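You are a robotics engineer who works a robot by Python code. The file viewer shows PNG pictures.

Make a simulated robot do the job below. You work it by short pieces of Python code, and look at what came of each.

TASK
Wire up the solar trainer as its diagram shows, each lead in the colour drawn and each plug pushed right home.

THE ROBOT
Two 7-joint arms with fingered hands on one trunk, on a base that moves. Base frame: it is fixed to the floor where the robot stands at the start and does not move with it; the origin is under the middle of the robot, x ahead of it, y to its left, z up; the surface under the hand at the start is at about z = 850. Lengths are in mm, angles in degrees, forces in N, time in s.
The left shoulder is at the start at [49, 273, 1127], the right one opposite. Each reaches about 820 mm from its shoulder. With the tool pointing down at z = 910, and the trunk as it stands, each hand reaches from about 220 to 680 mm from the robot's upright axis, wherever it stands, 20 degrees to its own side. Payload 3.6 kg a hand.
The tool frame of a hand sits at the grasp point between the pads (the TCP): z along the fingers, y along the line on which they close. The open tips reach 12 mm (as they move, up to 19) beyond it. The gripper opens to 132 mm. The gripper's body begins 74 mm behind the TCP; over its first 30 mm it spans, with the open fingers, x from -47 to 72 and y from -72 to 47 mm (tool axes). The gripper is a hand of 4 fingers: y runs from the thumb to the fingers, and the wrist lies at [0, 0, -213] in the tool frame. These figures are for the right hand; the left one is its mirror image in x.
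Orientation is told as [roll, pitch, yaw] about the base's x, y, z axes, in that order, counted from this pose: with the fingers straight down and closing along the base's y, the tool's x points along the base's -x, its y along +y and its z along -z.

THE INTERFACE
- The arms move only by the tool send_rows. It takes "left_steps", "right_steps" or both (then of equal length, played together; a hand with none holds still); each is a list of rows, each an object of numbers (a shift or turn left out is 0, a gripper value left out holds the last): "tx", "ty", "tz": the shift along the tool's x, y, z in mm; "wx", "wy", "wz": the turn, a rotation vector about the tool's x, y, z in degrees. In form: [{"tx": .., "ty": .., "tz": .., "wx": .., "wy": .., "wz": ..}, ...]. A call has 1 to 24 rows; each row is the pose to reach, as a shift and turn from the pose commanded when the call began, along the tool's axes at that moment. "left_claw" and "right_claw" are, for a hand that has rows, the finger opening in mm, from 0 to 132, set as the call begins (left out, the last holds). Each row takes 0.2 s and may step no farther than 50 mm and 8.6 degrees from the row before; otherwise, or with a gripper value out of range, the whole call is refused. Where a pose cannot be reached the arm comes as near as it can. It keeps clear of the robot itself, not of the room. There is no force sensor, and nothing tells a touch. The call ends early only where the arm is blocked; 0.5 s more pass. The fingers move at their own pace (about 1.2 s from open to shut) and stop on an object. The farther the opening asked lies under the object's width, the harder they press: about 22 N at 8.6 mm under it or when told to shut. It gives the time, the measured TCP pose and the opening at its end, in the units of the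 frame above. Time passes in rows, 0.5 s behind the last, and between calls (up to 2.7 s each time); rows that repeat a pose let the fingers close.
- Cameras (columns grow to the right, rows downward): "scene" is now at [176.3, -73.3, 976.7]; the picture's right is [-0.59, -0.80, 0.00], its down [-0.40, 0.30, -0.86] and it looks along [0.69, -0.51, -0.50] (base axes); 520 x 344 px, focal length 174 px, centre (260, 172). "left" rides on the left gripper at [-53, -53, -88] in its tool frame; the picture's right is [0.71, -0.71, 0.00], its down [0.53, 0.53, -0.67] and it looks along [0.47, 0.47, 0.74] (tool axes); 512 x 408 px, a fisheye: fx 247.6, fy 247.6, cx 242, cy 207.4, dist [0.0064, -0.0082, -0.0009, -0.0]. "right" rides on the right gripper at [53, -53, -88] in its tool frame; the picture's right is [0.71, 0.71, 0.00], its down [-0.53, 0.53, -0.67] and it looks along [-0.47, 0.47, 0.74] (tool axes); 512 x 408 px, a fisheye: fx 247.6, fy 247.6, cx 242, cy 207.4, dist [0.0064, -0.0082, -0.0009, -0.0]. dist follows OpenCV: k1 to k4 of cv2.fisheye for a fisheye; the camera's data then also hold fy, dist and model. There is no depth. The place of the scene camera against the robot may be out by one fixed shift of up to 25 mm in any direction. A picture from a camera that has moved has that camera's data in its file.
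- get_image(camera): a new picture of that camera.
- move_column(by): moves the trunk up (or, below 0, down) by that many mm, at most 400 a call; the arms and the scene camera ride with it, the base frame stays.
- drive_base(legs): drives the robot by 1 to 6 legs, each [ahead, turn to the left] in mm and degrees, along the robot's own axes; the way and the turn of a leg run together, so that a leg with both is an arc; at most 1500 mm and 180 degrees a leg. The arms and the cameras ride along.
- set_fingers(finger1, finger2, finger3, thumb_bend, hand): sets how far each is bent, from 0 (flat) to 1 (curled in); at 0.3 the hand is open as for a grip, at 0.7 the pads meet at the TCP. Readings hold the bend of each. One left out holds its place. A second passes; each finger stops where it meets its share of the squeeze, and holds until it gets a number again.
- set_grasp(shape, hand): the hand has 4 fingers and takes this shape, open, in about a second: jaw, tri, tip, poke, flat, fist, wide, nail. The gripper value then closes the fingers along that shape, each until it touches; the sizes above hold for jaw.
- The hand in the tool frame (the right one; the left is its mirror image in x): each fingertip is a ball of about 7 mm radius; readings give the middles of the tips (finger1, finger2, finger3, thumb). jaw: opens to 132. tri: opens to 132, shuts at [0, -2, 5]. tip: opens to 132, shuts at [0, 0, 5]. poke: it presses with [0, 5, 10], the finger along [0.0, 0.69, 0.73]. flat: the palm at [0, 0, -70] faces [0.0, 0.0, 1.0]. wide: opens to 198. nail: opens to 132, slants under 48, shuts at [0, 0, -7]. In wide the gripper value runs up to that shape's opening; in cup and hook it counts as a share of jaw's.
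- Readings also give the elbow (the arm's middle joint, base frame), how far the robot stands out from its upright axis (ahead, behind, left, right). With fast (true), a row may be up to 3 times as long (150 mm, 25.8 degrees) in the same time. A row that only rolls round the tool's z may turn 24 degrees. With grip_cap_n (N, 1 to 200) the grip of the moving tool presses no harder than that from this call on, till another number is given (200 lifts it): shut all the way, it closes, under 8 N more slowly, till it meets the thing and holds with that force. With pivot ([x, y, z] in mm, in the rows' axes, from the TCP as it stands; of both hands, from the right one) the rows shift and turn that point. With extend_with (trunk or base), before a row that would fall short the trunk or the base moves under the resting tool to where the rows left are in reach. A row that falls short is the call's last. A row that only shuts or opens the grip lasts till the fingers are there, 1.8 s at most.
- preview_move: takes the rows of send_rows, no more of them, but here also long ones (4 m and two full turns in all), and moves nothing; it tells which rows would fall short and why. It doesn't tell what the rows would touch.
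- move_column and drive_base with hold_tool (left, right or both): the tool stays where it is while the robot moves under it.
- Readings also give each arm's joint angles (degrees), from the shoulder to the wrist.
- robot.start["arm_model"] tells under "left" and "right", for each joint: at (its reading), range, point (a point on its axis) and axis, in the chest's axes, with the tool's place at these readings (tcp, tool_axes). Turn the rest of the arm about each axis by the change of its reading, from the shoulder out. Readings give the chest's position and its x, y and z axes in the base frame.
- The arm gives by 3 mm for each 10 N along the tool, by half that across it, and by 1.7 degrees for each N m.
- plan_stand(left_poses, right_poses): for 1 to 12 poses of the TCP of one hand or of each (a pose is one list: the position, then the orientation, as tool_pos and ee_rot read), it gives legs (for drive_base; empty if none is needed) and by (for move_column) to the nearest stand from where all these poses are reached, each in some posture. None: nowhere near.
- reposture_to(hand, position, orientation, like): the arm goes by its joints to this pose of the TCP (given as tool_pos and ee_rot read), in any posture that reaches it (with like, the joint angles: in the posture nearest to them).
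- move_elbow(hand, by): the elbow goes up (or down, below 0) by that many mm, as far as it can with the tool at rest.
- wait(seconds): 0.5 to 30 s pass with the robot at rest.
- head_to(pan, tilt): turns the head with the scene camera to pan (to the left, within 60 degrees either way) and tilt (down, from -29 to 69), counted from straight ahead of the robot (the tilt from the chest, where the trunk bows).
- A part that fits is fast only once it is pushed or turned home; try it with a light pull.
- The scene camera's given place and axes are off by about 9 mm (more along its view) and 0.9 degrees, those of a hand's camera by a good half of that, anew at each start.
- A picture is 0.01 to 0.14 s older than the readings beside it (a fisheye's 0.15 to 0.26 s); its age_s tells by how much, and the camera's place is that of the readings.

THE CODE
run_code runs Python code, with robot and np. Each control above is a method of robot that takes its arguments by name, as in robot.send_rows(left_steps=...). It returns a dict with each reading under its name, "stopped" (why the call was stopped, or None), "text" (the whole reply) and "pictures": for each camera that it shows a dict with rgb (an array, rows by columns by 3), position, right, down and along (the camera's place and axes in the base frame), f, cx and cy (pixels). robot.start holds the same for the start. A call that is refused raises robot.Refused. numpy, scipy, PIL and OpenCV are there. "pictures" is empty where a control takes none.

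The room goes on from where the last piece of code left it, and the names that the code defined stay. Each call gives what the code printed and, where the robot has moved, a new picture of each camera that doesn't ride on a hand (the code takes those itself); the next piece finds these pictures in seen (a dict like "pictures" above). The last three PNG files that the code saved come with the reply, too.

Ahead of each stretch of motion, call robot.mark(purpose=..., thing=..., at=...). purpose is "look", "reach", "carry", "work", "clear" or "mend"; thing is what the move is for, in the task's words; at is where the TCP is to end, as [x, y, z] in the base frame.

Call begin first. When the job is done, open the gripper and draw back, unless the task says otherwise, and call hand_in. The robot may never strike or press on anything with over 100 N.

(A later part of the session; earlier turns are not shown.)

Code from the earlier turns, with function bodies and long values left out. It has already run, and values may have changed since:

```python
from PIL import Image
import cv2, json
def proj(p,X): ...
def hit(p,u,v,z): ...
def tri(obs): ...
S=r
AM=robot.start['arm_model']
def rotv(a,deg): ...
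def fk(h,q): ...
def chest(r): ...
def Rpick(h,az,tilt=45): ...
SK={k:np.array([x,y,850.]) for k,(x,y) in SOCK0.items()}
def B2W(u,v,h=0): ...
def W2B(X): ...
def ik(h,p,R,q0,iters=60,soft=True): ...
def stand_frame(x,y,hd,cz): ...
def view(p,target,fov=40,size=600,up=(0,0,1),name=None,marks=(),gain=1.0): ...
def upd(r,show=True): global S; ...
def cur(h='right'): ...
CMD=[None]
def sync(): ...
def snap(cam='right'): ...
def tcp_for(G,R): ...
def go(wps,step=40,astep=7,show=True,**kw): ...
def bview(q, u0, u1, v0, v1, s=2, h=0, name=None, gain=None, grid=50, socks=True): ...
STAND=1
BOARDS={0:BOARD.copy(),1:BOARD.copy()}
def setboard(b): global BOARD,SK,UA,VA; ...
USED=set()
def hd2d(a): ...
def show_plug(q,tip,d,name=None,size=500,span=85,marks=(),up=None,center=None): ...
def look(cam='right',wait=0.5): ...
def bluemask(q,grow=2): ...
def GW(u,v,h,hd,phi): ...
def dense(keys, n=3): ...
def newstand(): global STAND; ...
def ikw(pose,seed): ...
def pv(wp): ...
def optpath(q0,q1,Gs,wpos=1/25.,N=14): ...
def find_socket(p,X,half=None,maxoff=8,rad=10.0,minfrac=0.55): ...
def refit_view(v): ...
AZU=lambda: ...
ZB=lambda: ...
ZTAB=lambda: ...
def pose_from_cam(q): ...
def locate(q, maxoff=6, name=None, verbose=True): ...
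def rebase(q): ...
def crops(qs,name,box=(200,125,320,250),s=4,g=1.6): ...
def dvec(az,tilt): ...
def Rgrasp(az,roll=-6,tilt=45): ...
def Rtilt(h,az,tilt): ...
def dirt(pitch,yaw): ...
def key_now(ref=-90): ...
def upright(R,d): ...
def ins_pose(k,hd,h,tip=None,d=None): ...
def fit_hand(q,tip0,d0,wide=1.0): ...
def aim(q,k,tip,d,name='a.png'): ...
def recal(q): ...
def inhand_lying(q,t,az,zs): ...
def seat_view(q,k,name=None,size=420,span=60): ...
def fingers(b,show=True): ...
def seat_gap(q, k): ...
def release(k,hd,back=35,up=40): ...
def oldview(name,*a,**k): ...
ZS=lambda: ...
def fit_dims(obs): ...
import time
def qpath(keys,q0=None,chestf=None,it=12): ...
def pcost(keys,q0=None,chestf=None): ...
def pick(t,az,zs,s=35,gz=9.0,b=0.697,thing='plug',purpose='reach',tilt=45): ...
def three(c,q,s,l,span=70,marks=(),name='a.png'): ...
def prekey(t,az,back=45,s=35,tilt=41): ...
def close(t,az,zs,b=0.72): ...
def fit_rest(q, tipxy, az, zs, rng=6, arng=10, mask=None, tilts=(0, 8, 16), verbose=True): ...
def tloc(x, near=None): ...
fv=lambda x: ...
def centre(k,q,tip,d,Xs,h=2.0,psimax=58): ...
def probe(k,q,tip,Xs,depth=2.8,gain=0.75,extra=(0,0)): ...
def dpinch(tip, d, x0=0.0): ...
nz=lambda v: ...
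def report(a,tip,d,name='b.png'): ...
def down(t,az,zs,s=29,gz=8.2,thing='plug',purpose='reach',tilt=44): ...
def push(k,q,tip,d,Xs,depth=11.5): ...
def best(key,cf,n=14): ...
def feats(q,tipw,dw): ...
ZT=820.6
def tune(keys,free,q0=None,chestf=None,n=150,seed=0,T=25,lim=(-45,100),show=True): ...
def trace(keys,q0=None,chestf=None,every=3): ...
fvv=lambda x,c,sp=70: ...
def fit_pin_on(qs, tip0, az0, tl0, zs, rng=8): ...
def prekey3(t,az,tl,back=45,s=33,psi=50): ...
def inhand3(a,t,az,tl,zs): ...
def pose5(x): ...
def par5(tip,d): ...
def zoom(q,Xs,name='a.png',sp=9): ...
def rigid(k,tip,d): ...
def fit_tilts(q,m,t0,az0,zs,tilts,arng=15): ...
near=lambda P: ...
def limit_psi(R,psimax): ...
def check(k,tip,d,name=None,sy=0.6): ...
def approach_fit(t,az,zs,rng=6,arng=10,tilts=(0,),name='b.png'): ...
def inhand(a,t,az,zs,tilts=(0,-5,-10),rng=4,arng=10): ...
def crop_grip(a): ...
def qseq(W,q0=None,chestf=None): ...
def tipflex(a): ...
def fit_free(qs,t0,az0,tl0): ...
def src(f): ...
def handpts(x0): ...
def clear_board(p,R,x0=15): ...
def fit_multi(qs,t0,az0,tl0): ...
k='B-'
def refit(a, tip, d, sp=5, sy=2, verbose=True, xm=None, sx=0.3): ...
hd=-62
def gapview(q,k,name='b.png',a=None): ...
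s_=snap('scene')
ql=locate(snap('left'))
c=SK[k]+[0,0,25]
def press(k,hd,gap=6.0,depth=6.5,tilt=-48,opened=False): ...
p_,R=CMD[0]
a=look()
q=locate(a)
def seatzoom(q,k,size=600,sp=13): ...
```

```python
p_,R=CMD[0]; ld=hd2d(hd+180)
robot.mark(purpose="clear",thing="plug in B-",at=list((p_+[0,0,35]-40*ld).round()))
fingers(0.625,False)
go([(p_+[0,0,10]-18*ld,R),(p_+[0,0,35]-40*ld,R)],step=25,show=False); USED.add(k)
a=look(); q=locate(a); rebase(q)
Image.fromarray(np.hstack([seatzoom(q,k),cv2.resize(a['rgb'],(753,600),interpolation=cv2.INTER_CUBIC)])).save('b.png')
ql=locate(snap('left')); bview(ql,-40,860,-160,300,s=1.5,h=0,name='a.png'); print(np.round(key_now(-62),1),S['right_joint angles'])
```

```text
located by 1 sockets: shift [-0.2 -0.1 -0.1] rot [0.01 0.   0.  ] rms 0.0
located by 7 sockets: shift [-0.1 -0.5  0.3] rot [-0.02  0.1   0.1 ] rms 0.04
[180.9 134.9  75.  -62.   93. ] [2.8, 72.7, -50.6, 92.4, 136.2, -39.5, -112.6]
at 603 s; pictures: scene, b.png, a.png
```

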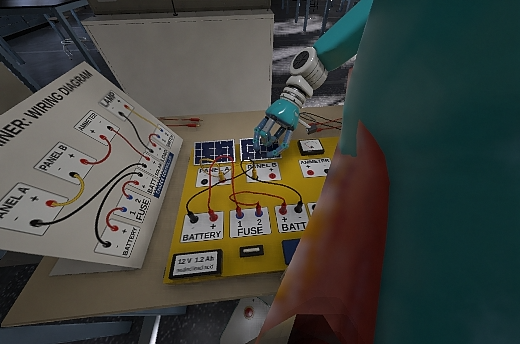

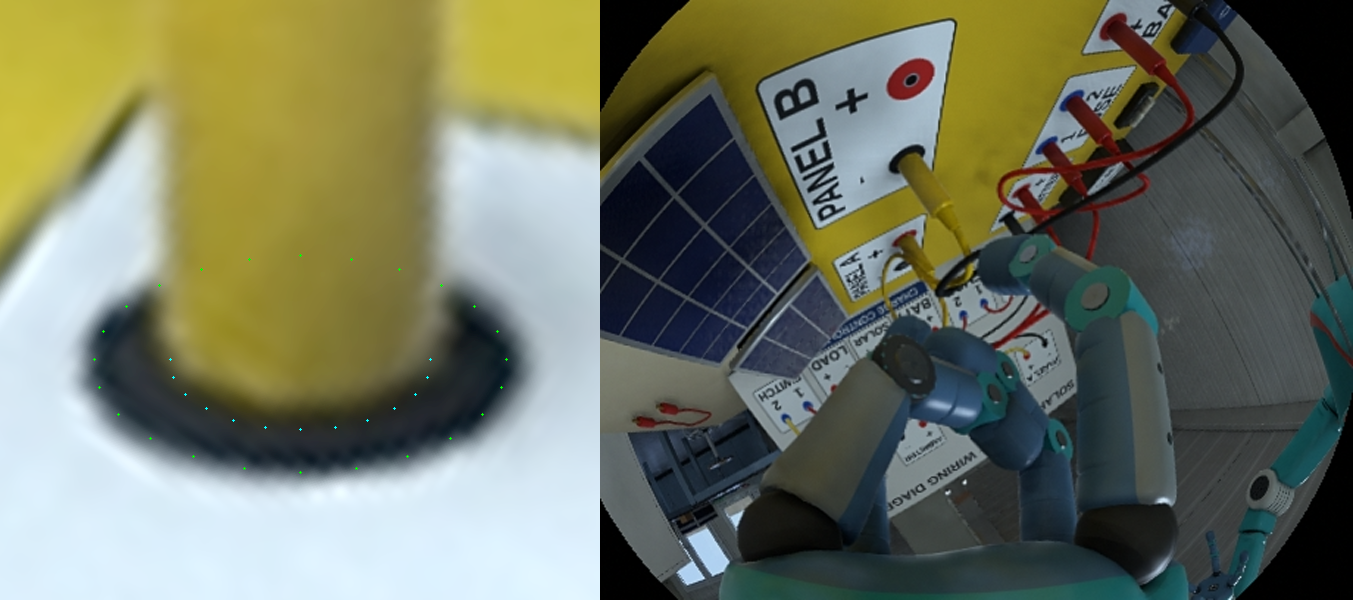

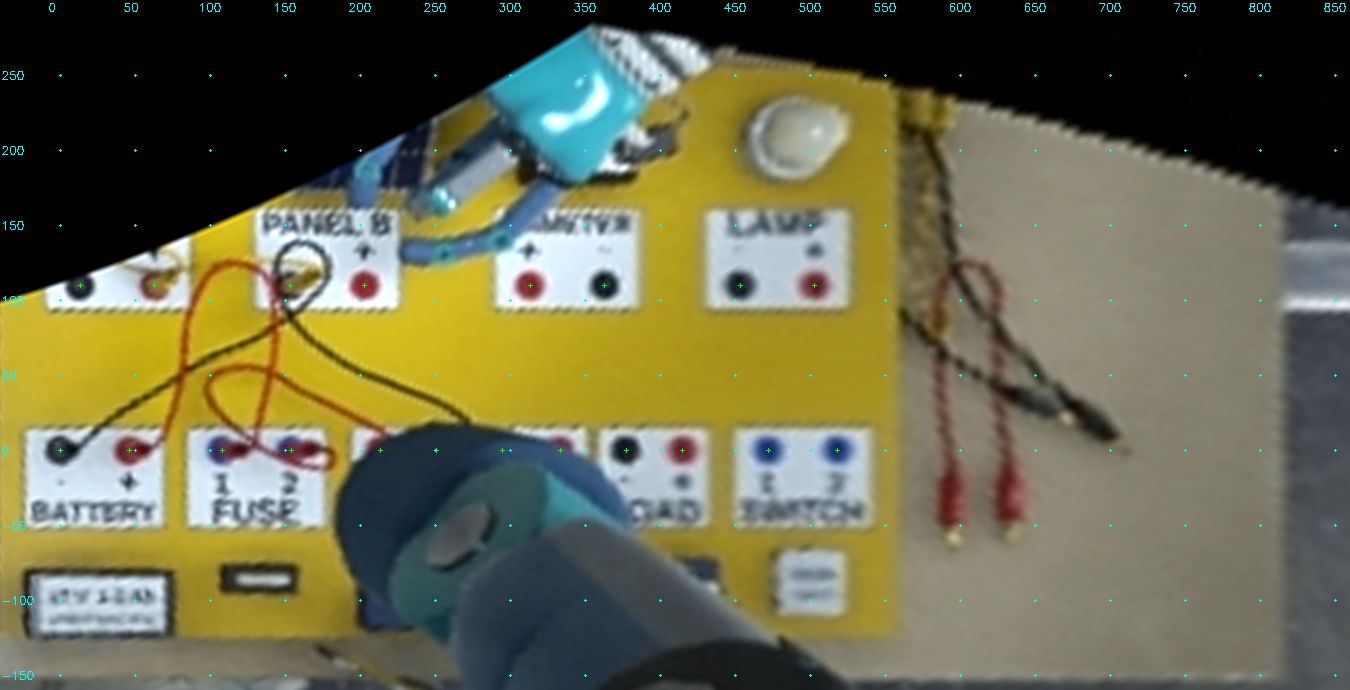

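```python
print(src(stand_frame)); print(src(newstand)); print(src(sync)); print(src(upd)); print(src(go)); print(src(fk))
for b in ((-60.2,-92.3,39.6),(20,-23,60),(-3.8,0.2,0.2)):
    c_,C_=stand_frame(*b,1150); pts=fk('right',np.array(S['right_joint angles']))[2]
    print(b,W2B([b[0],b[1],850]).round(),'shoulder',W2B(c_+C_@pts[1]).round(),'left shoulder',W2B(c_+C_@(pts[1]*[1,-1,1])).round())
print([p.round() for p in pts]); print([np.linalg.norm(pts[i+1]-pts[i]).round() for i in range(len(pts)-1)])
print(BOARDS, STAND)
```

```text
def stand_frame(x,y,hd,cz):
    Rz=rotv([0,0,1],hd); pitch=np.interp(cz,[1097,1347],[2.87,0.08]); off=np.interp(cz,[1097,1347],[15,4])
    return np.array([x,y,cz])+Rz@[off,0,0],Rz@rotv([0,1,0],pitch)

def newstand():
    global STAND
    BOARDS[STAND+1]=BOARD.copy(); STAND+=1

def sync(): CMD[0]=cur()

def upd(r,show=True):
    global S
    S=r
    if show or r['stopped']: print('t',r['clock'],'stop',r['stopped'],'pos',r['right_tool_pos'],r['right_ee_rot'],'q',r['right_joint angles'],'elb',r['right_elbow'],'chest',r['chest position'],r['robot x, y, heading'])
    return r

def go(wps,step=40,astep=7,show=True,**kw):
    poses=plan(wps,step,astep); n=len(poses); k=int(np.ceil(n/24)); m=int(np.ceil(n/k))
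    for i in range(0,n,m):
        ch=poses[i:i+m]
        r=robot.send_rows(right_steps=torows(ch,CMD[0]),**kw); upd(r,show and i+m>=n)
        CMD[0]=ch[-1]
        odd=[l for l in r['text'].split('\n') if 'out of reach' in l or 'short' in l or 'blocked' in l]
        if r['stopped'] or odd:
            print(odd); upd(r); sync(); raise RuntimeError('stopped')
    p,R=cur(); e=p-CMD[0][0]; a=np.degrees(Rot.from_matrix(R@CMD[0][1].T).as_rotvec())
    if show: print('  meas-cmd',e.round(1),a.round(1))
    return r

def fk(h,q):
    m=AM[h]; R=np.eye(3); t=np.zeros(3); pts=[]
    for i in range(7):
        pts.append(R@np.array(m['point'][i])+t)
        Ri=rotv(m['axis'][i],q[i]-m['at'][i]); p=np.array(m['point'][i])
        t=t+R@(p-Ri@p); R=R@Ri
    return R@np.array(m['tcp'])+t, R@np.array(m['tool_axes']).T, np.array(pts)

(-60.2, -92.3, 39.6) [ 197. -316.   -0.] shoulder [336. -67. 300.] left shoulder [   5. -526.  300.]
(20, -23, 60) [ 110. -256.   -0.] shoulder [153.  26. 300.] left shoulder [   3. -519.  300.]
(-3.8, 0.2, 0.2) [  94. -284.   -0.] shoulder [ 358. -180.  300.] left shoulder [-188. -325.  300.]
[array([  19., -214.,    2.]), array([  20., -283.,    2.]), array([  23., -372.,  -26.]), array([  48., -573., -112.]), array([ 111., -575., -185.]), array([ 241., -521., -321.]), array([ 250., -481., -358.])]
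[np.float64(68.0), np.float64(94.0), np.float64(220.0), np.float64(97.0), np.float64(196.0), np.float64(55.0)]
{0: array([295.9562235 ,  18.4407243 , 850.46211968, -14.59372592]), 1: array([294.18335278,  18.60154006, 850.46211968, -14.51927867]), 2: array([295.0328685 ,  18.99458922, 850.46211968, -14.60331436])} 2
at 603 s; pictures: none, as the robot has not moved
```

```python
s_=snap('scene'); print(W2B(s_['position']).round())
c=B2W(-100,400,-28); im,vq=view(s_,c,fvv(s_,c,260),900,gain=1.6,marks=[B2W(-41,407,-24),B2W(-34,443.5,-24)],name='a.png')
for nm,(u,v) in dict(card_far_bottom=(183,140),card_near_bottom=(110,272)).items(): print(nm,W2B(hit(s_,u,v,ZT)).round())
lo,hi=np.array(AM['right']['range']).T
def ikbest(pose,cf,seeds,tol=1):
    c_,C_=cf; out=[]
    for sd in seeds:
        q_,e,pts=ik('right',C_.T@(pose[0]-c_),C_.T@pose[1],np.array(sd,float),70)
        out.append((round(e) if e>tol else 0,-round(np.minimum(q_-lo,hi-q_).min()),q_.round().astype(int).tolist(),W2B(c_+C_@pts[3]).round().astype(int).tolist()))
    out.sort(); return out
def TK(u,v,hb,h=-22,tilt=9,s=32):
    return (u-s*np.cos(np.radians(hb)),v-s*np.sin(np.radians(hb)),h,AZU()+hb,45-tilt)
for hdg in (55,65,75,85):
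  for cz in (1120,1200):
    cf=stand_frame(-60.2,-92.3,hdg,cz); print('heading',hdg,'chest',cz)
    for nm,key in (('R1a',TK(-41,407,-10)),('R1b',TK(-34,443,-10)),('B+',(203,110,27,-70,94)),('AM+',(313,110,27,-80,94))):
        print('   ',nm,ikbest(GW(*key),cf,[S['right_joint angles']])[0])
```

```text
[ 147. -188.  392.]
card_far_bottom [-92. 334. -30.]
card_near_bottom [-171.  -88.  -30.]
heading 55 chest 1120
    R1a (0, -30, [67, 64, -76, 42, 96, -85, -20], [122, 251, 254])
    R1b (2, -9, [70, 53, -78, 11, 98, -87, -39], [67, 218, 236])
    B+ (4, -2, [70, 145, -133, 136, 160, -37, -127], [482, 127, 405])
    AM+ (56, -2, [64, 145, -141, 124, 162, -50, -138], [479, 122, 417])
heading 55 chest 1200
    R1a (0, -16, [63, 50, -82, 18, 102, -78, -31], [78, 212, 280])
    R1b (17, -19, [63, 54, -88, 21, 108, -73, -33], [93, 224, 287])
    B+ (0, -17, [-49, 24, 38, 127, 96, -84, -80], [530, -13, 170])
    AM+ (0, -9, [-57, 10, 53, 121, 101, -94, -93], [538, -101, 185])
heading 65 chest 1120
    R1a (0, -33, [50, 84, -64, 59, 99, -82, -15], [133, 275, 270])
    R1b (0, -31, [51, 80, -64, 45, 98, -84, -24], [114, 270, 257])
    B+ (48, -2, [65, 145, -139, 131, 162, -42, -133], [398, 165, 417])
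    AM+ (94, -2, [57, 145, -145, 121, 162, -52, -142], [391, 159, 435])
heading 65 chest 1200
    R1a (0, -43, [49, 75, -76, 49, 104, -72, -19], [107, 263, 313])
    R1b (0, -27, [50, 68, -74, 29, 104, -76, -32], [80, 248, 290])
    B+ (0, -15, [-51, 6, 54, 126, 96, -97, -87], [471, -54, 153])
    AM+ (0, -27, [-34, 103, -92, 117, 58, 71, -35], [315, 262, 404])
heading 75 chest 1120
    R1a (0, -42, [20, 99, -49, 68, 110, -73, -16], [119, 276, 306])
    R1b (0, -38, [22, 95, -48, 56, 108, -77, -24], [109, 276, 285])
    B+ (88, -2, [59, 145, -144, 126, 162, -46, -138], [307, 187, 431])
    AM+ (0, -23, [-41, 99, -108, 116, 55, 92, -43], [234, 271, 321])
heading 75 chest 1200
    R1a (0, -50, [29, 90, -66, 60, 111, -65, -18], [95, 273, 342])
    R1b (0, -44, [29, 85, -65, 46, 112, -69, -28], [83, 268, 320])
    B+ (0, -21, [-34, 106, -87, 123, 60, 66, -35], [201, 273, 415])
    AM+ (0, -29, [-37, 90, -104, 109, 62, 85, -40], [260, 269, 356])
heading 85 chest 1120
    R1a (0, -21, [-19, 113, -43, 72, 143, -55, -31], [46, 246, 369])
    R1b (0, -28, [-38, 101, -9, 58, 126, -67, -30], [75, 263, 322])
    B+ (0, -21, [-38, 104, -107, 123, 56, 88, -43], [111, 264, 338])
    AM+ (0, -12, [-51, 83, -108, 105, 58, 103, -46], [207, 262, 278])
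heading 85 chest 1200
    R1a (0, -36, [-2, 99, -54, 65, 128, -55, -25], [55, 263, 377])
    R1b (0, -41, [-7, 92, -41, 51, 123, -63, -31], [62, 265, 342])
    B+ (0, -28, [-35, 94, -101, 116, 63, 80, -41], [140, 272, 370])
    AM+ (0, -19, [-46, 76, -104, 99, 65, 96, -42], [226, 256, 317])
at 603 s; pictures: a.png
```

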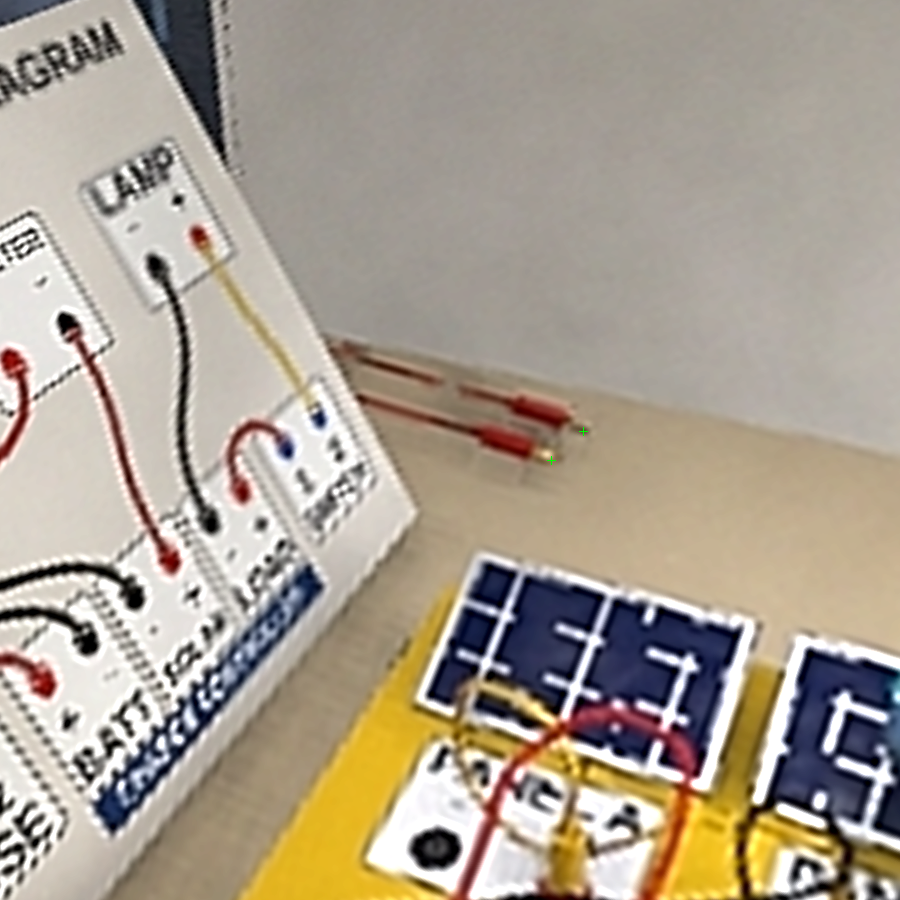

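```python
def show_seq(keys,cf,q0=None,marks=None):
    q_=np.array(q0 if q0 is not None else S['right_joint angles'],float); c_,C_=cf; worst=0; m6=180; ms=0
    p,R=GW(*keys[0]); q_,e,_=ik('right',C_.T@(p-c_),C_.T@R,q_,60); out=[q_]
    for a_,b_ in zip(keys,keys[1:]):
        mn=180; st=0; er=0; mg=99
        for p,R in dense([a_,b_]):
            q1,e,pts=ik('right',C_.T@(p-c_),C_.T@R,q_,14); st=max(st,np.abs(q1-q_).max()); q_=q1; mn=min(mn,abs(q_[5])); er=max(er,e); mg=min(mg,np.minimum(q_-lo,hi-q_).min())
        print('   ',np.round(b_).astype(int),q_.round().astype(int),'min|q6|',round(mn),'step',round(st),'err',round(er),'margin',round(mg),'elbow',W2B(c_+C_@pts[3]).round().astype(int)); out.append(q_)
    return out
k0=tuple(key_now(-62))
for cz in (1394,1290,1220):
    print('chest',cz); cf=stand_frame(-60.2,-92.3,39.6,cz)
    show_seq([k0,(450,130,110,-90,65),TK(737,0,-35,h=20),TK(737,0,-35),(600,10,70,-135,70),(295,0,40,-125,94),(450,30,90,-120,70),TK(646,27,-10,h=20),TK(646,27,-10),(450,50,80,-130,60),(200,80,130,-170,80),(13,110,40,-205,94)],cf)
```

```text
chest 1394
    [450 130 110 -90  65] [ -63   96  -18  114  157   -5 -124] min|q6| 5 step 28 err 10 margin 3 elbow [575 135 591]
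    [ 711   18   20 -140   36] [-45  81 -65  88 112  10 -40] min|q6| 1 step 65 err 10 margin 2 elbow [611  92 510]
    [ 711   18  -22 -140   36] [-40  73 -66  79 107   6 -37] min|q6| 6 step 5 err 0 margin 24 elbow [613  76 472]
    [ 600   10   70 -135   70] [-46  82 -76  99  86  52 -27] min|q6| 14 step 10 err 0 margin 19 elbow [614  90 519]
    [ 295    0   40 -125   94] [-23  64 -74 114 102  49 -63] min|q6| 49 step 6 err 0 margin 24 elbow [573  87 401]
    [ 450   30   90 -120   70] [-29  92 -78 125 110  40 -61] min|q6| 40 step 6 err 0 margin 19 elbow [571 144 540]
    [ 614   33   20 -115   36] [-11  86 -99 107 154  28 -94] min|q6| 28 step 10 err 0 margin 10 elbow [553 156 498]
    [ 614   33  -22 -115   36] [  -6   78 -105   98  152   27  -88] min|q6| 27 step 5 err 0 margin 11 elbow [542 153 456]
    [ 450   50   80 -130   60] [ -6  94 -98 128 134  41 -66] min|q6| 28 step 7 err 0 margin 16 elbow [540 171 538]
    [ 200   80  130 -170   80] [-20  45 -43 140 162  88 -97] min|q6| 46 step 65 err 6 margin 2 elbow [530  45 322]
    [  13  110   40 -205   94] [  6  -8 -25  76 126  88 -84] min|q6| 88 step 15 err 0 margin 8 elbow [265 -86 242]
chest 1290
    [450 130 110 -90  65] [  57  137 -136  127  143  -18 -116] min|q6| 17 step 126 err 25 margin 4 elbow [574  69 588]
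    [ 711   18   20 -140   36] [ -12   98 -117  105  102   31  -22] min|q6| 4 step 82 err 14 margin 2 elbow [551 162 461]
    [ 711   18  -22 -140   36] [ -16   91 -110   99  105   28  -23] min|q6| 28 step 4 err 0 margin 34 elbow [560 154 428]
    [ 600   10   70 -135   70] [ -31   97 -106  114   86   69  -28] min|q6| 36 step 8 err 0 margin 30 elbow [571 142 467]
    [ 295    0   40 -125   94] [-13  80 -92 136 105  63 -69] min|q6| 63 step 5 err 0 margin 8 elbow [554 146 361]
    [ 450   30   90 -120   70] [-18 111 -99 140  98  48 -53] min|q6| 48 step 7 err 0 margin 3 elbow [528 165 529]
    [ 614   33   20 -115   36] [ -14  104 -102  124  143   29  -88] min|q6| 29 step 13 err 0 margin 6 elbow [539 167 491]
    [ 614   33  -22 -115   36] [  -9   96 -104  118  147   30  -89] min|q6| 29 step 4 err 0 margin 17 elbow [544 168 449]
    [ 450   50   80 -130   60] [  36  117 -144  142  120   34  -61] min|q6| 30 step 46 err 4 margin 2 elbow [533 150 550]
    [ 200   80  130 -170   80] [ -39  -21  -19  142  137   74 -165] min|q6| 36 step 137 err 95 margin 2 elbow [ 384 -262  192]
    [  13  110   40 -205   94] [   2  -16  -21   97  117   94 -104] min|q6| 77 step 15 err 35 margin 2 elbow [ 260 -129  144]
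chest 1220
    [450 130 110 -90  65] [-59  32  61 133  91 -97 -71] min|q6| 39 step 29 err 0 margin 7 elbow [ 640 -110  262]
    [ 711   18   20 -140   36] [ -57    4   73  113   49 -101  -75] min|q6| 98 step 6 err 0 margin 4 elbow [ 569 -226  207]
    [ 711   18  -22 -140   36] [-52   2  73 108  42 -98 -79] min|q6| 98 step 3 err 0 margin 11 elbow [ 551 -219  181]
    [ 600   10   70 -135   70] [ -54   -8   88  120   83 -107  -81] min|q6| 100 step 8 err 0 margin 8 elbow [ 519 -265  189]
    [ 295    0   40 -125   94] [-64 -21  33 142  79 -75 -79] min|q6| 75 step 12 err 26 margin 2 elbow [ 455 -321  206]
    [ 450   30   90 -120   70] [-64  -3  65 142  87 -95 -67] min|q6| 80 step 8 err 28 margin 2 elbow [ 549 -271  227]
    [ 614   33   20 -115   36] [ -60    0   61  132   46 -100  -82] min|q6| 97 step 9 err 8 margin 2 elbow [ 554 -249  209]
    [ 614   33  -22 -115   36] [-56  -3  59 127  39 -96 -86] min|q6| 96 step 4 err 0 margin 9 elbow [ 534 -247  187]
    [ 450   50   80 -130   60] [-64   7  59 142  78 -93 -48] min|q6| 93 step 15 err 32 margin 2 elbow [ 584 -234  236]
    [ 200   80  130 -170   80] [-64 145  51 142  70 -68 129] min|q6| 50 step 71 err 122 margin 2 elbow [307 196 517]
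    [  13  110   40 -205   94] [-64 145  50 134  61 -60 152] min|q6| 60 step 7 err 169 margin 2 elbow [307 196 517]
at 603 s; pictures: none, as the robot has not moved
```

```python
qR=[35,85,-65,50,110,-65,-20]
for hdg,cz in ((68,1200),(75,1200),(75,1250),(82,1250)):
    print('heading',hdg,'chest',cz); cf=stand_frame(-60.2,-92.3,hdg,cz)
    show_seq([TK(-41,407,-10,h=30),TK(-41,407,-10),(20,340,80,-90,55),(150,200,100,-45,80),(203,110,40,-20,94),(120,260,130,0,60),TK(-15,380,125,h=20),TK(-15,380,125),(120,260,110,10,60),(313,110,40,-5,94)],cf,q0=qR)
```

```text
heading 68 chest 1200
    [ -73  413  -22 -115   36] [ 42  79 -68  53 102 -72 -18] min|q6| 72 step 4 err 0 margin 41 elbow [109 269 316]
    [ 20 340  80 -90  55] [ 26 122 -71 106 127 -37 -45] min|q6| 37 step 17 err 0 margin 25 elbow [241 246 492]
    [150 200 100 -45  80] [  70  144 -124  120  145  -53 -121] min|q6| 31 step 13 err 0 margin 3 elbow [373 185 486]
    [203 110  40 -20  94] [  70  125 -145  119  154  -51 -156] min|q6| 51 step 13 err 0 margin 2 elbow [300 242 459]
    [120 260 130   0  60] [  65  136 -100  119  120  -65 -130] min|q6| 53 step 12 err 0 margin 11 elbow [327 212 496]
    [  3 354  20  20  36] [  60  111 -105  105   91  -37 -125] min|q6| 37 step 6 err 0 margin 17 elbow [218 268 441]
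    [  3 354 -22  20  36] [  56  105 -107  101   89  -31 -122] min|q6| 31 step 3 err 0 margin 39 elbow [194 275 421]
    [120 260 110  10  60] [  62  132 -101  119  117  -62 -137] min|q6| 37 step 7 err 0 margin 15 elbow [312 222 492]
    [313 110  40  -5  94] [  54  127 -140  121  140  -50 -165] min|q6| 50 step 9 err 16 margin 7 elbow [302 233 480]
heading 75 chest 1200
    [ -73  413  -22 -115   36] [ 29  90 -67  60 111 -65 -18] min|q6| 65 step 3 err 0 margin 48 elbow [ 94 273 343]
    [ 20 340  80 -90  55] [ 28 129 -87 108 143 -30 -60] min|q6| 30 step 15 err 0 margin 18 elbow [197 230 518]
    [150 200 100 -45  80] [  55  145 -127  118  161  -50 -140] min|q6| 29 step 15 err 5 margin 2 elbow [301 188 521]
    [203 110  40 -20  94] [  59  128 -145  119  161  -48 -167] min|q6| 48 step 17 err 10 margin 2 elbow [244 240 477]
    [120 260 130   0  60] [  58  145 -105  119  124  -60 -139] min|q6| 51 step 9 err 0 margin 2 elbow [295 191 521]
    [  3 354  20  20  36] [  53  119 -108  107   95  -29 -128] min|q6| 29 step 6 err 0 margin 7 elbow [186 258 464]
    [  3 354 -22  20  36] [  48  112 -108  104   92  -23 -123] min|q6| 23 step 3 err 0 margin 32 elbow [159 267 442]
    [120 260 110  10  60] [  54  141 -105  120  123  -56 -146] min|q6| 29 step 9 err 0 margin 6 elbow [275 203 521]
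    [313 110  40  -5  94] [  50  130 -145  122  141  -46 -169] min|q6| 46 step 9 err 34 margin 2 elbow [250 230 494]
heading 75 chest 1250
    [ -73  413  -22 -115   36] [ 28  82 -68  51 111 -63 -21] min|q6| 63 step 5 err 0 margin 49 elbow [ 81 265 352]
    [ 20 340  80 -90  55] [ 16 121 -81 105 147 -23 -64] min|q6| 23 step 20 err 0 margin 17 elbow [174 248 539]
    [150 200 100 -45  80] [  73  145 -142  114  150  -47 -134] min|q6| 21 step 15 err 0 margin 2 elbow [326 200 522]
    [203 110  40 -20  94] [  57  118 -145  120  162  -39 -164] min|q6| 39 step 16 err 37 margin 2 elbow [205 258 505]
    [120 260 130   0  60] [  54  137 -110  118  124  -49 -139] min|q6| 42 step 10 err 11 margin 2 elbow [266 215 560]
    [  3 354  20  20  36] [  46  110 -107  103   91  -22 -122] min|q6| 22 step 8 err 0 margin 15 elbow [156 268 486]
    [  3 354 -22  20  36] [  41  103 -107   98   88  -17 -117] min|q6| 17 step 4 err 0 margin 40 elbow [134 274 455]
    [120 260 110  10  60] [  47  132 -108  118  124  -44 -147] min|q6| 22 step 11 err 0 margin 15 elbow [239 227 558]
    [313 110  40  -5  94] [  44  115 -144  121  148  -33 -170] min|q6| 33 step 10 err 51 margin 2 elbow [192 262 500]
heading 82 chest 1250
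    [ -73  413  -22 -115   36] [ 14  89 -66  56 122 -55 -24] min|q6| 55 step 4 err 0 margin 41 elbow [ 57 264 376]
    [ 20 340  80 -90  55] [  40  126 -113  105  157  -22  -78] min|q6| 22 step 33 err 0 margin 7 elbow [149 238 545]
    [150 200 100 -45  80] [  63  145 -145  113  162  -46 -148] min|q6| 22 step 15 err 12 margin 2 elbow [259 202 548]
    [203 110  40 -20  94] [  50  123 -145  122  162  -36 -167] min|q6| 36 step 6 err 59 margin 2 elbow [155 247 523]
    [120 260 130   0  60] [  53  144 -120  117  129  -46 -149] min|q6| 39 step 11 err 33 margin 2 elbow [233 199 573]
    [  3 354  20  20  36] [  41  115 -115  104  101  -12 -130] min|q6| 12 step 9 err 0 margin 8 elbow [109 256 503]
    [  3 354 -22  20  36] [  34  107 -112   99   95   -6 -121] min|q6| 6 step 5 err 0 margin 34 elbow [ 84 263 469]
    [120 260 110  10  60] [  48  138 -119  117  130  -40 -158] min|q6| 11 step 21 err 0 margin 9 elbow [203 213 571]
    [313 110  40  -5  94] [  38  115 -145  125  149  -26 -170] min|q6| 26 step 9 err 79 margin 2 elbow [123 257 502]
at 603 s; pictures: none, as the robot has not moved
```

```python
def score_pose(key,cf,seeds):
    c_,C_=cf; p,R=GW(*key); best_=(-99,None,None)
    for sd in seeds:
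        q_,e,pts=ik('right',C_.T@(p-c_),C_.T@R,np.array(sd,float),45)
        el=W2B(c_+C_@pts[3])
        s_=min(np.minimum(q_-lo,hi-q_).min(),-q_[5]-10,(el[2]-170)/3)-(e if e>1 else 0)*2
        if s_>best_[0]: best_=(round(s_),q_.round().astype(int).tolist(),el.round().astype(int).tolist())
    return best_
seeds=[[3,70,-50,92,136,-40,-112],[20,60,-20,100,100,-70,-80],[50,100,-90,100,110,-50,-100],[-20,50,10,110,90,-80,-60]]
t0_=time.time()
for hdg in (10,25,40,55):
  for cz in (1150,1230,1310):
    cf=stand_frame(-60.2,-92.3,hdg,cz); row=[]
    for nm,key in (('R1a',TK(-41,407,-10)),('P2',TK(70,400,120)),('B+-65',(203,110,27,-65,94)),('B+-20',(203,110,27,-20,94)),('AM-80',(313,110,27,-80,94)),('AM-30',(313,110,27,-30,94))):
        row.append((nm,score_pose(key,cf,seeds)[0]))
    print(hdg,cz,row)
print(time.time()-t0_)
```

```text
10 1150 [('R1a', -99), ('P2', 0), ('B+-65', 29), ('B+-20', 25), ('AM-80', 28), ('AM-30', 30)]
10 1230 [('R1a', -99), ('P2', -34), ('B+-65', 39), ('B+-20', 28), ('AM-80', 37), ('AM-30', 32)]
10 1310 [('R1a', -99), ('P2', -84), ('B+-65', 45), ('B+-20', 27), ('AM-80', 37), ('AM-30', 32)]
25 1150 [('R1a', -99), ('P2', 32), ('B+-65', 24), ('B+-20', 33), ('AM-80', 20), ('AM-30', 33)]
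25 1230 [('R1a', -99), ('P2', 27), ('B+-65', 33), ('B+-20', 38), ('AM-80', 29), ('AM-30', 38)]
25 1310 [('R1a', -99), ('P2', 12), ('B+-65', 34), ('B+-20', 38), ('AM-80', 42), ('AM-30', 39)]
40 1150 [('R1a', -46), ('P2', 42), ('B+-65', 17), ('B+-20', 31), ('AM-80', 1), ('AM-30', 23)]
40 1230 [('R1a', -80), ('P2', 40), ('B+-65', 26), ('B+-20', 38), ('AM-80', 12), ('AM-30', 35)]
40 1310 [('R1a', -99), ('P2', 35), ('B+-65', 39), ('B+-20', 43), ('AM-80', 22), ('AM-30', 40)]
55 1150 [('R1a', 35), ('P2', 42), ('B+-65', 3), ('B+-20', 21), ('AM-80', -7), ('AM-30', 14)]
55 1230 [('R1a', 0), ('P2', 42), ('B+-65', 10), ('B+-20', 29), ('AM-80', 10), ('AM-30', 12)]
55 1310 [('R1a', -44), ('P2', 38), ('B+-65', 20), ('B+-20', 40), ('AM-80', 13), ('AM-30', 21)]
7.8140459060668945
at 603 s; pictures: none, as the robot has not moved
```

```python
seeds=[[20,60,-20,100,100,-70,-80],[-20,50,10,110,90,-80,-60],[-30,30,30,100,60,-90,-20],[0,40,0,90,90,-80,60],[0,40,0,90,90,-80,-150],[20,20,-30,60,20,-40,-90]]
PO=(('K3',TK(737,0,-35)),('R5',TK(640,-62,-90)),('Y2',TK(610,270,85)),('K1',TK(590,285,-38)),('R4',TK(368,340,185)),('SOL-',(295,0,27,-120,94)),('A-',(13,110,27,-205,94)),('A-f',(13,110,27,-20,94)),('AM-',(363,110,27,-90,94)),('LOAD-',(377,0,27,-120,94)),('L-',(453,110,27,-100,94)),('SW2',(518,0,27,-120,94)),('L+',(503,110,27,-100,94)))
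for hdg in (-5,10,25):
  for cz in (1150,1230,1310):
    cf=stand_frame(-60.2,-92.3,hdg,cz)
    print(hdg,cz,[(nm,score_pose(key,cf,seeds)[0]) for nm,key in PO])
```

```text
-5 1150 [('K3', 29), ('R5', 18), ('Y2', 18), ('K1', 22), ('R4', 9), ('SOL-', -83), ('A-', 11), ('A-f', -83), ('AM-', -7), ('LOAD-', -26), ('L-', 3), ('SW2', 17), ('L+', 8)]
-5 1230 [('K3', 36), ('R5', 25), ('Y2', 26), ('K1', 32), ('R4', 11), ('SOL-', -1), ('A-', 4), ('A-f', -99), ('AM-', 9), ('LOAD-', 12), ('L-', 17), ('SW2', 27), ('L+', 21)]
-5 1310 [('K3', 48), ('R5', 37), ('Y2', 22), ('K1', -13), ('R4', -34), ('SOL-', 16), ('A-', -23), ('A-f', -99), ('AM-', 26), ('LOAD-', 27), ('L-', 31), ('SW2', 38), ('L+', 35)]
10 1150 [('K3', 14), ('R5', 10), ('Y2', 33), ('K1', 26), ('R4', 5), ('SOL-', -99), ('A-', 14), ('A-f', 9), ('AM-', 12), ('LOAD-', -43), ('L-', 23), ('SW2', -12), ('L+', 15)]
10 1230 [('K3', 22), ('R5', 19), ('Y2', 32), ('K1', 32), ('R4', 14), ('SOL-', 3), ('A-', -9), ('A-f', -21), ('AM-', 23), ('LOAD-', 7), ('L-', 34), ('SW2', 14), ('L+', 35)]
10 1310 [('K3', 29), ('R5', 23), ('Y2', 30), ('K1', 40), ('R4', 35), ('SOL-', 18), ('A-', 11), ('A-f', -70), ('AM-', 35), ('LOAD-', 22), ('L-', 44), ('SW2', 23), ('L+', 44)]
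25 1150 [('K3', 5), ('R5', 3), ('Y2', 18), ('K1', 46), ('R4', 6), ('SOL-', -99), ('A-', 14), ('A-f', 10), ('AM-', 8), ('LOAD-', -56), ('L-', -3), ('SW2', -12), ('L+', -1)]
25 1230 [('K3', 12), ('R5', 7), ('Y2', 23), ('K1', 46), ('R4', 16), ('SOL-', -15), ('A-', -23), ('A-f', 23), ('AM-', 23), ('LOAD-', 6), ('L-', 19), ('SW2', 7), ('L+', 18)]
25 1310 [('K3', 17), ('R5', 19), ('Y2', 28), ('K1', 49), ('R4', 32), ('SOL-', 14), ('A-', 7), ('A-f', 18), ('AM-', 33), ('LOAD-', 12), ('L-', 25), ('SW2', 16), ('L+', 27)]
at 603 s; pictures: none, as the robot has not moved
```

```python
k0=tuple(key_now(-62)); cf0=chest(S)
KA=[k0,(205,200,115,-75,75),(215,345,110,-128,40)]
qs_=show_seq(KA,cf0)
q_=qs_[-1]
for cz in (1330,1270,1210,1165):
    cf=stand_frame(-60.2,-92.3,39.6,cz); c_,C_=cf; p,R=GW(*KA[-1]); q_,e,pts=ik('right',C_.T@(p-c_),C_.T@R,q_,30); print(cz,q_.round(),round(e),W2B(c_+C_@pts[3]).round())
b0=np.array([-60.2,-92.3,0]); Rz=rotv([0,0,1],15.4); G_=b0+Rz@(B2W(*KA[-1][:3])-b0); print(W2B(G_).round())
cf=stand_frame(-60.2,-92.3,55,1165)
qs_=show_seq([(*W2B(G_),KA[-1][3]+15.4,40),TK(-41,407,-10,h=20),TK(-41,407,-10)],cf,q0=q_)
```

```text
[205 200 115 -75  75] [ -1  84 -43 105 107 -33 -70] min|q6| 33 step 10 err 0 margin 39 elbow [506 185 495]
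    [ 215  345  110 -128   40] [ 28  73 -53  79  81 -67  -2] min|q6| 31 step 13 err 0 margin 38 elbow [414 218 465]
1330 [ 29.  81. -51.  89.  84. -72.   2.] 0 [433. 227. 441.]
1270 [ 32.  88. -47.  95.  89. -77.   2.] 0 [443. 227. 417.]
1210 [ 35.  94. -44.  98.  94. -82.   2.] 0 [450. 224. 389.]
1165 [ 38.  97. -42.  99.  98. -87.   2.] 0 [453. 221. 365.]
[ 39. 326. 110.]
    [ -73  413   20 -115   36] [ 61  61 -57  40  82 -91 -21] min|q6| 90 step 18 err 0 margin 23 elbow [123 246 276]
    [ -73  413  -22 -115   36] [ 59  57 -59  33  82 -86 -24] min|q6| 86 step 4 err 0 margin 27 elbow [109 235 256]
at 603 s; pictures: none, as the robot has not moved
```

```python
robot.mark(purpose="reach",thing="red lead behind the panels",at=list(GW(*TK(-41,407,-10))[0].round()))
go(dense(KA),step=45,astep=8,show=False)
upd(robot.set_fingers(finger2=0.6,hand='right'),False); print(S['right_fingertips'])
upd(robot.set_fingers(thumb_bend=0.579,hand='right'),False); print(S['right_fingertips'])
upd(robot.set_fingers(finger2=0.92,finger1=0.65,finger3=0.65,hand='right'),False); print(S['right_fingertips'],S['right_bend'])
a=look(); HANDPIC=a
Image.fromarray(cv2.resize(a['rgb'],None,fx=2,fy=2,interpolation=cv2.INTER_CUBIC)).save('b.png')
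```

```text
[[19.0, 0.1, 5.7], [-0.3, 16.8, 0.5], [-19.9, -0.5, 5.2], [-1.0, 22.9, -34.3]]
[[19.0, 0.1, 5.7], [-0.1, 23.5, 4.5], [-19.9, -0.5, 5.2], [-0.2, -15.8, -0.4]]
[[14.7, -0.8, 5.1], [0.0, -12.2, -18.1], [-15.1, -0.4, 4.4], [0.0, -28.5, 4.4]] [0.65, 0.87, 0.65, 0.57]
at 611 s; pictures: scene, b.png
```

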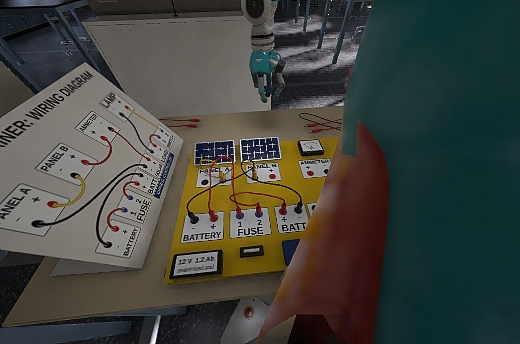

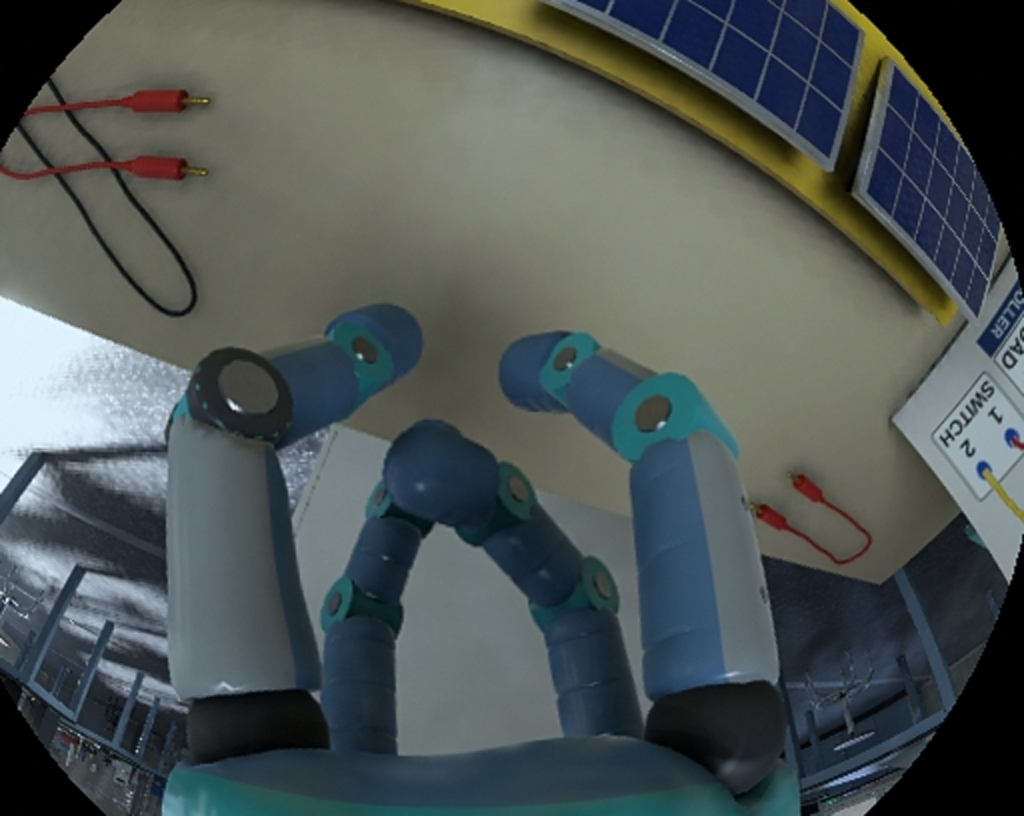

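```python
print(S['right_fingertips'],S['right_bend'])
q=locate(HANDPIC,verbose=False)
bview(q,-300,620,230,520,s=1.5,h=-25,name='a.png')
r=upd(robot.move_column(by=-229,hold_tool='right'))
r=upd(robot.drive_base(legs=[[0,15.4]])); newstand(); sync()
print(np.round(key_now(-110),1))
a=look(); Image.fromarray(cv2.resize(a['rgb'],None,fx=2,fy=2,interpolation=cv2.INTER_CUBIC)).save('b.png')
```

```text
[[14.7, -0.8, 5.1], [0.2, -16.1, -26.0], [-15.1, -0.4, 4.4], [0.0, -28.5, 4.4]] [0.65, 0.92, 0.65, 0.57]
t 614.6 stop None pos [575.6, -274.9, 966.1] [-4.8, 0.0, -37.9] q [56.0, 99.5, -64.3, 97.7, 101.3, -82.1, -0.1] elb [389.3, -469.9, 1235.2] chest [-60.3, -86.3, 1165.8] [-60.2, -92.3, 39.6]
t 616.5 stop None pos [614.3, -100.8, 967.2] [-4.7, 0.1, -22.4] q [55.9, 99.5, -64.2, 97.7, 101.3, -82.2, -0.2] elb [486.7, -333.8, 1237.2] chest [-48.8, -87.7, 1166.8] [-49.4, -90.8, 55.3]
[  35.8  339.1  111.8 -112.4   40.3]
at 617 s; pictures: scene, a.png, b.png
```

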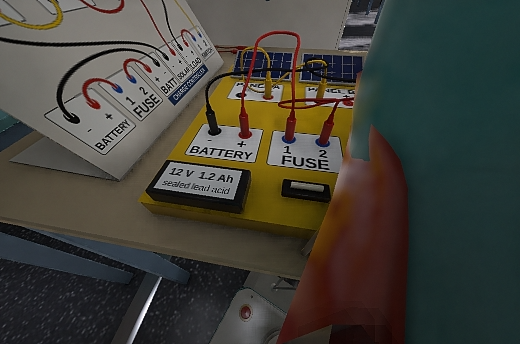

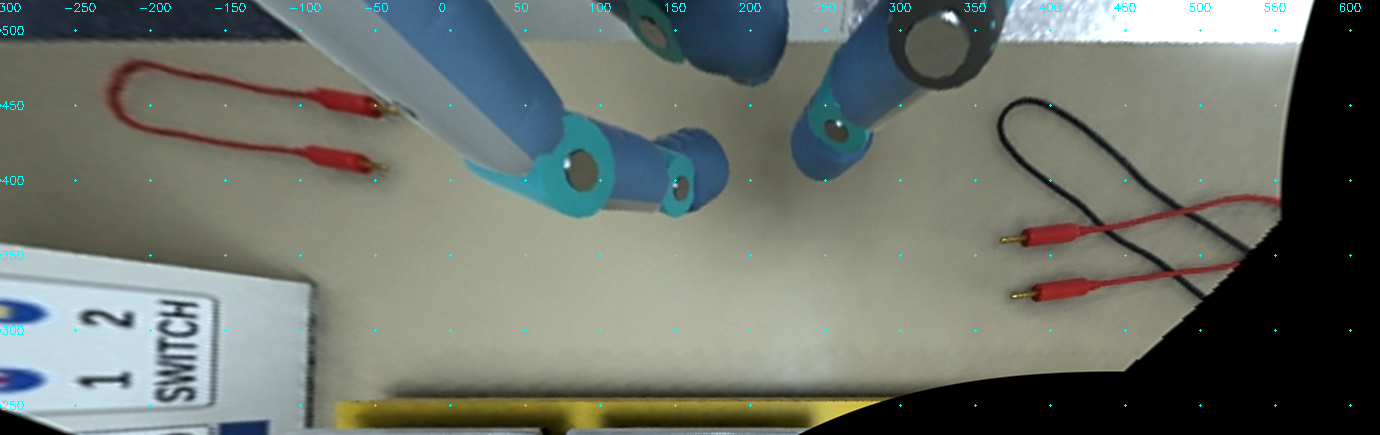

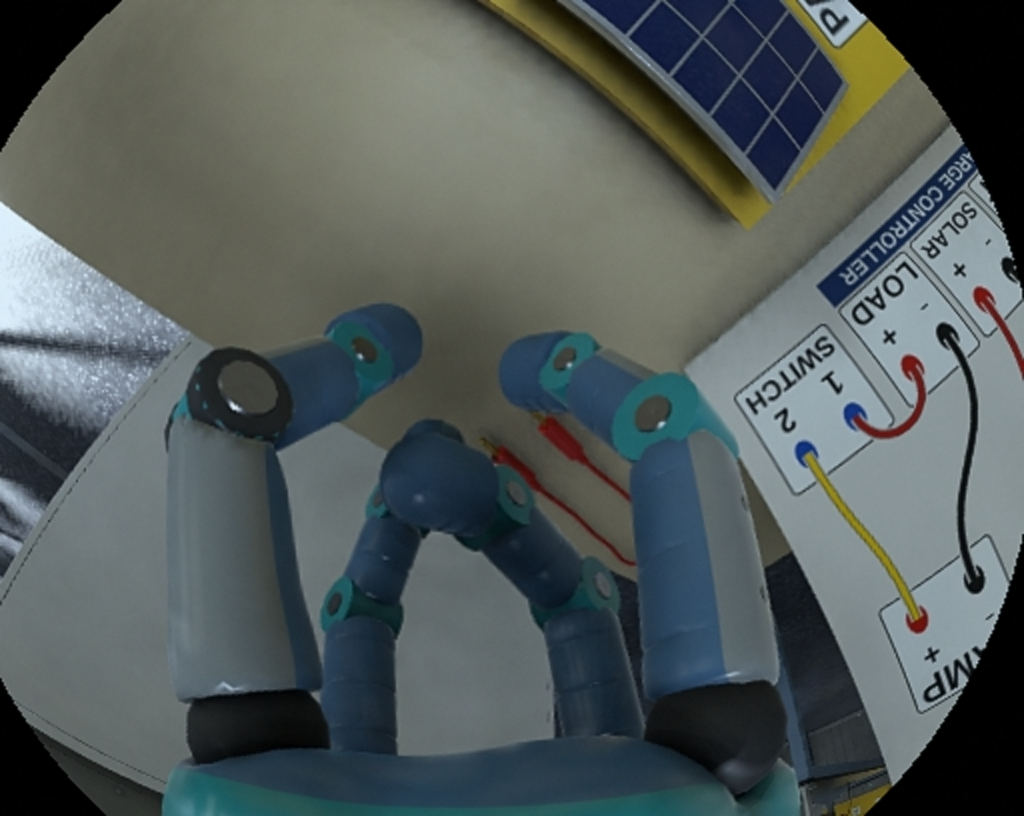

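```python
k0=tuple(key_now(-110)); k1=TK(-41,408,-11,h=12)
W=dense([k0,(-35,395,65,-114,37),k1])
if pv(W):
    go(W,step=40,show=False)
    a=look(); q=a; print(S['right_joint angles'],(cur()[0]-CMD[0][0]).round(1)); rebase(q)
    def fit_flat(q,t,az,zs,m,rng=8,arng=10):
        f,t1,az1,_=fit_rest(q,t,az,zs,rng=rng,arng=arng,mask=m,tilts=(0,),verbose=False)
        out=[]
        for dz in (-4,-2,0,2,4):
            cam=q['position']; tt=cam+(t1-cam)*(t1[2]+dz-cam[2])/(t1[2]-cam[2])
            f2,t2,az2,_=fit_rest(q,tt,az1,zs+dz,rng=0,arng=0,mask=m,tilts=(0,),verbose=False); out.append((dz,float(round(f2,1))))
        print('  tip',W2B(t1).round(1),'heading',round(az1-AZU(),1),'score by height',out); return t1,az1
    t,az=fit_flat(q,B2W(-41,408,-24),AZU()-11,ZT,bluemask(a))
    Image.fromarray(np.hstack([show_plug(q,t,dvec(az,0),size=600),cv2.resize(a['rgb'],(753,600),interpolation=cv2.INTER_CUBIC)])).save('b.png')
```

```text
preview 6 rows: every row is in reach
[62.2, 62.2, -67.1, 40.3, 90.1, -86.8, -19.4] [-0.4 -0.6 -0.9]
  tip [-40.9 409.7 -24.2] heading -10.3 score by height [(-4, 48.7), (-2, 48.7), (0, 48.5), (2, 48.4), (4, 47.7)]
at 619 s; pictures: scene, b.png
```

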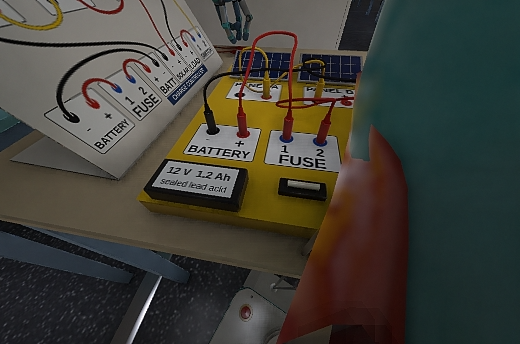

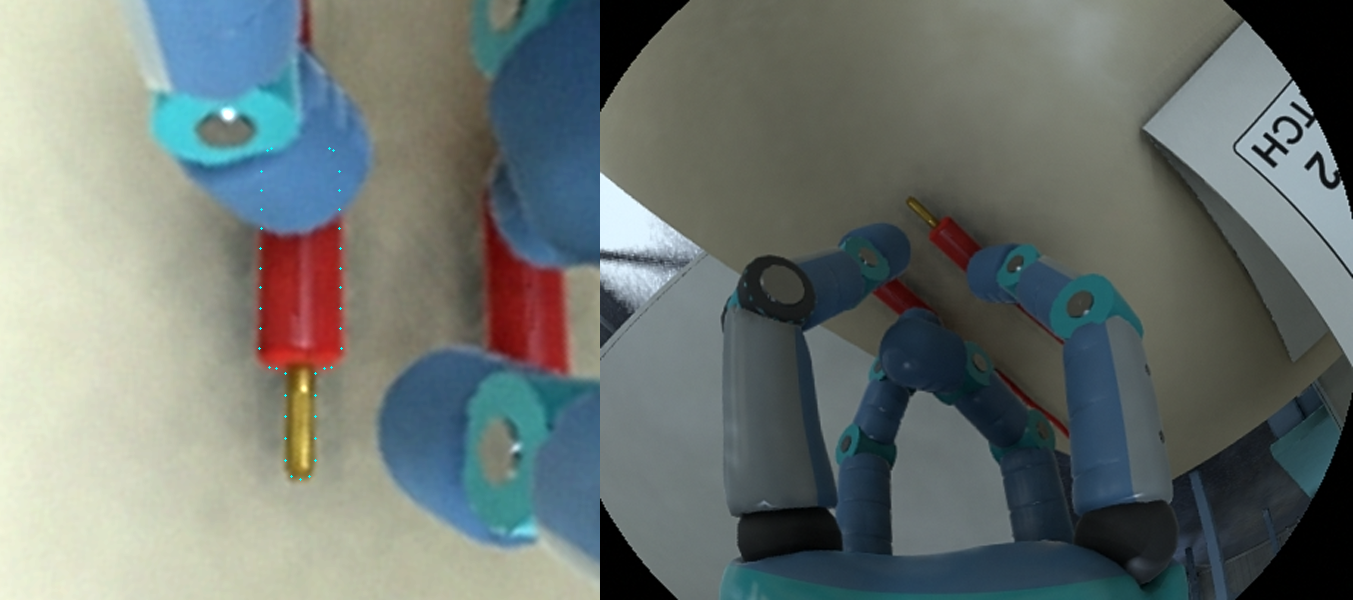

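```python
Q1=q; T1=t.copy()
def tpose(t,az,zs,gz,s=31.5,tilt=8):
    R=Rpick('right',az,tilt); G=t-s*hd2d(az); G[2]=zs+gz; return tcp_for(G,R),R
go([tpose(t,az,ZT,15)],step=14,show=False)
a=look(); q=a; m=bluemask(a)
f,t2,az2,_=fit_rest(q,t,az,ZT,rng=4,arng=5,mask=m,tilts=(0,)); print(W2B(t2).round(1),round(az2-AZU(),1))
X=tri([(Q1,*proj(Q1,T1-16*hd2d(az))),(q,*proj(q,t2-16*hd2d(az2)))]); print('two-view front face',X)
pos,R=pose_from_cam(q); TIP,DIR=R.T@(t2-pos),R.T@dvec(az2,0); print(par5(TIP,DIR).round(1),(pos-CMD[0][0]).round(1),S['right_fingertips']); report(a,TIP,DIR)
```

```text
fit by tilt [(0, 36.8)]
[-42.6 406.5 -24.2] -13.0
two-view front face (array([715.28492216, -29.1969106 , 811.52040627]), [array([1.5, 0.6]), array([-1.7, -0.7])])
[32.2  8.9 -1.  81.7  2.2] [-1.8  2.8 -0.5] [[14.7, -0.8, 5.1], [0.2, -16.1, -26.0], [-15.1, -0.4, 4.4], [0.0, -28.5, 4.4]]
  along 32.1 offset x -1.0 dpinch 7.0 psi 82.0 tips [14.7, -0.8, 5.1] [-15.1, -0.4, 4.4] half 14.9
at 621 s; pictures: scene, b.png
```

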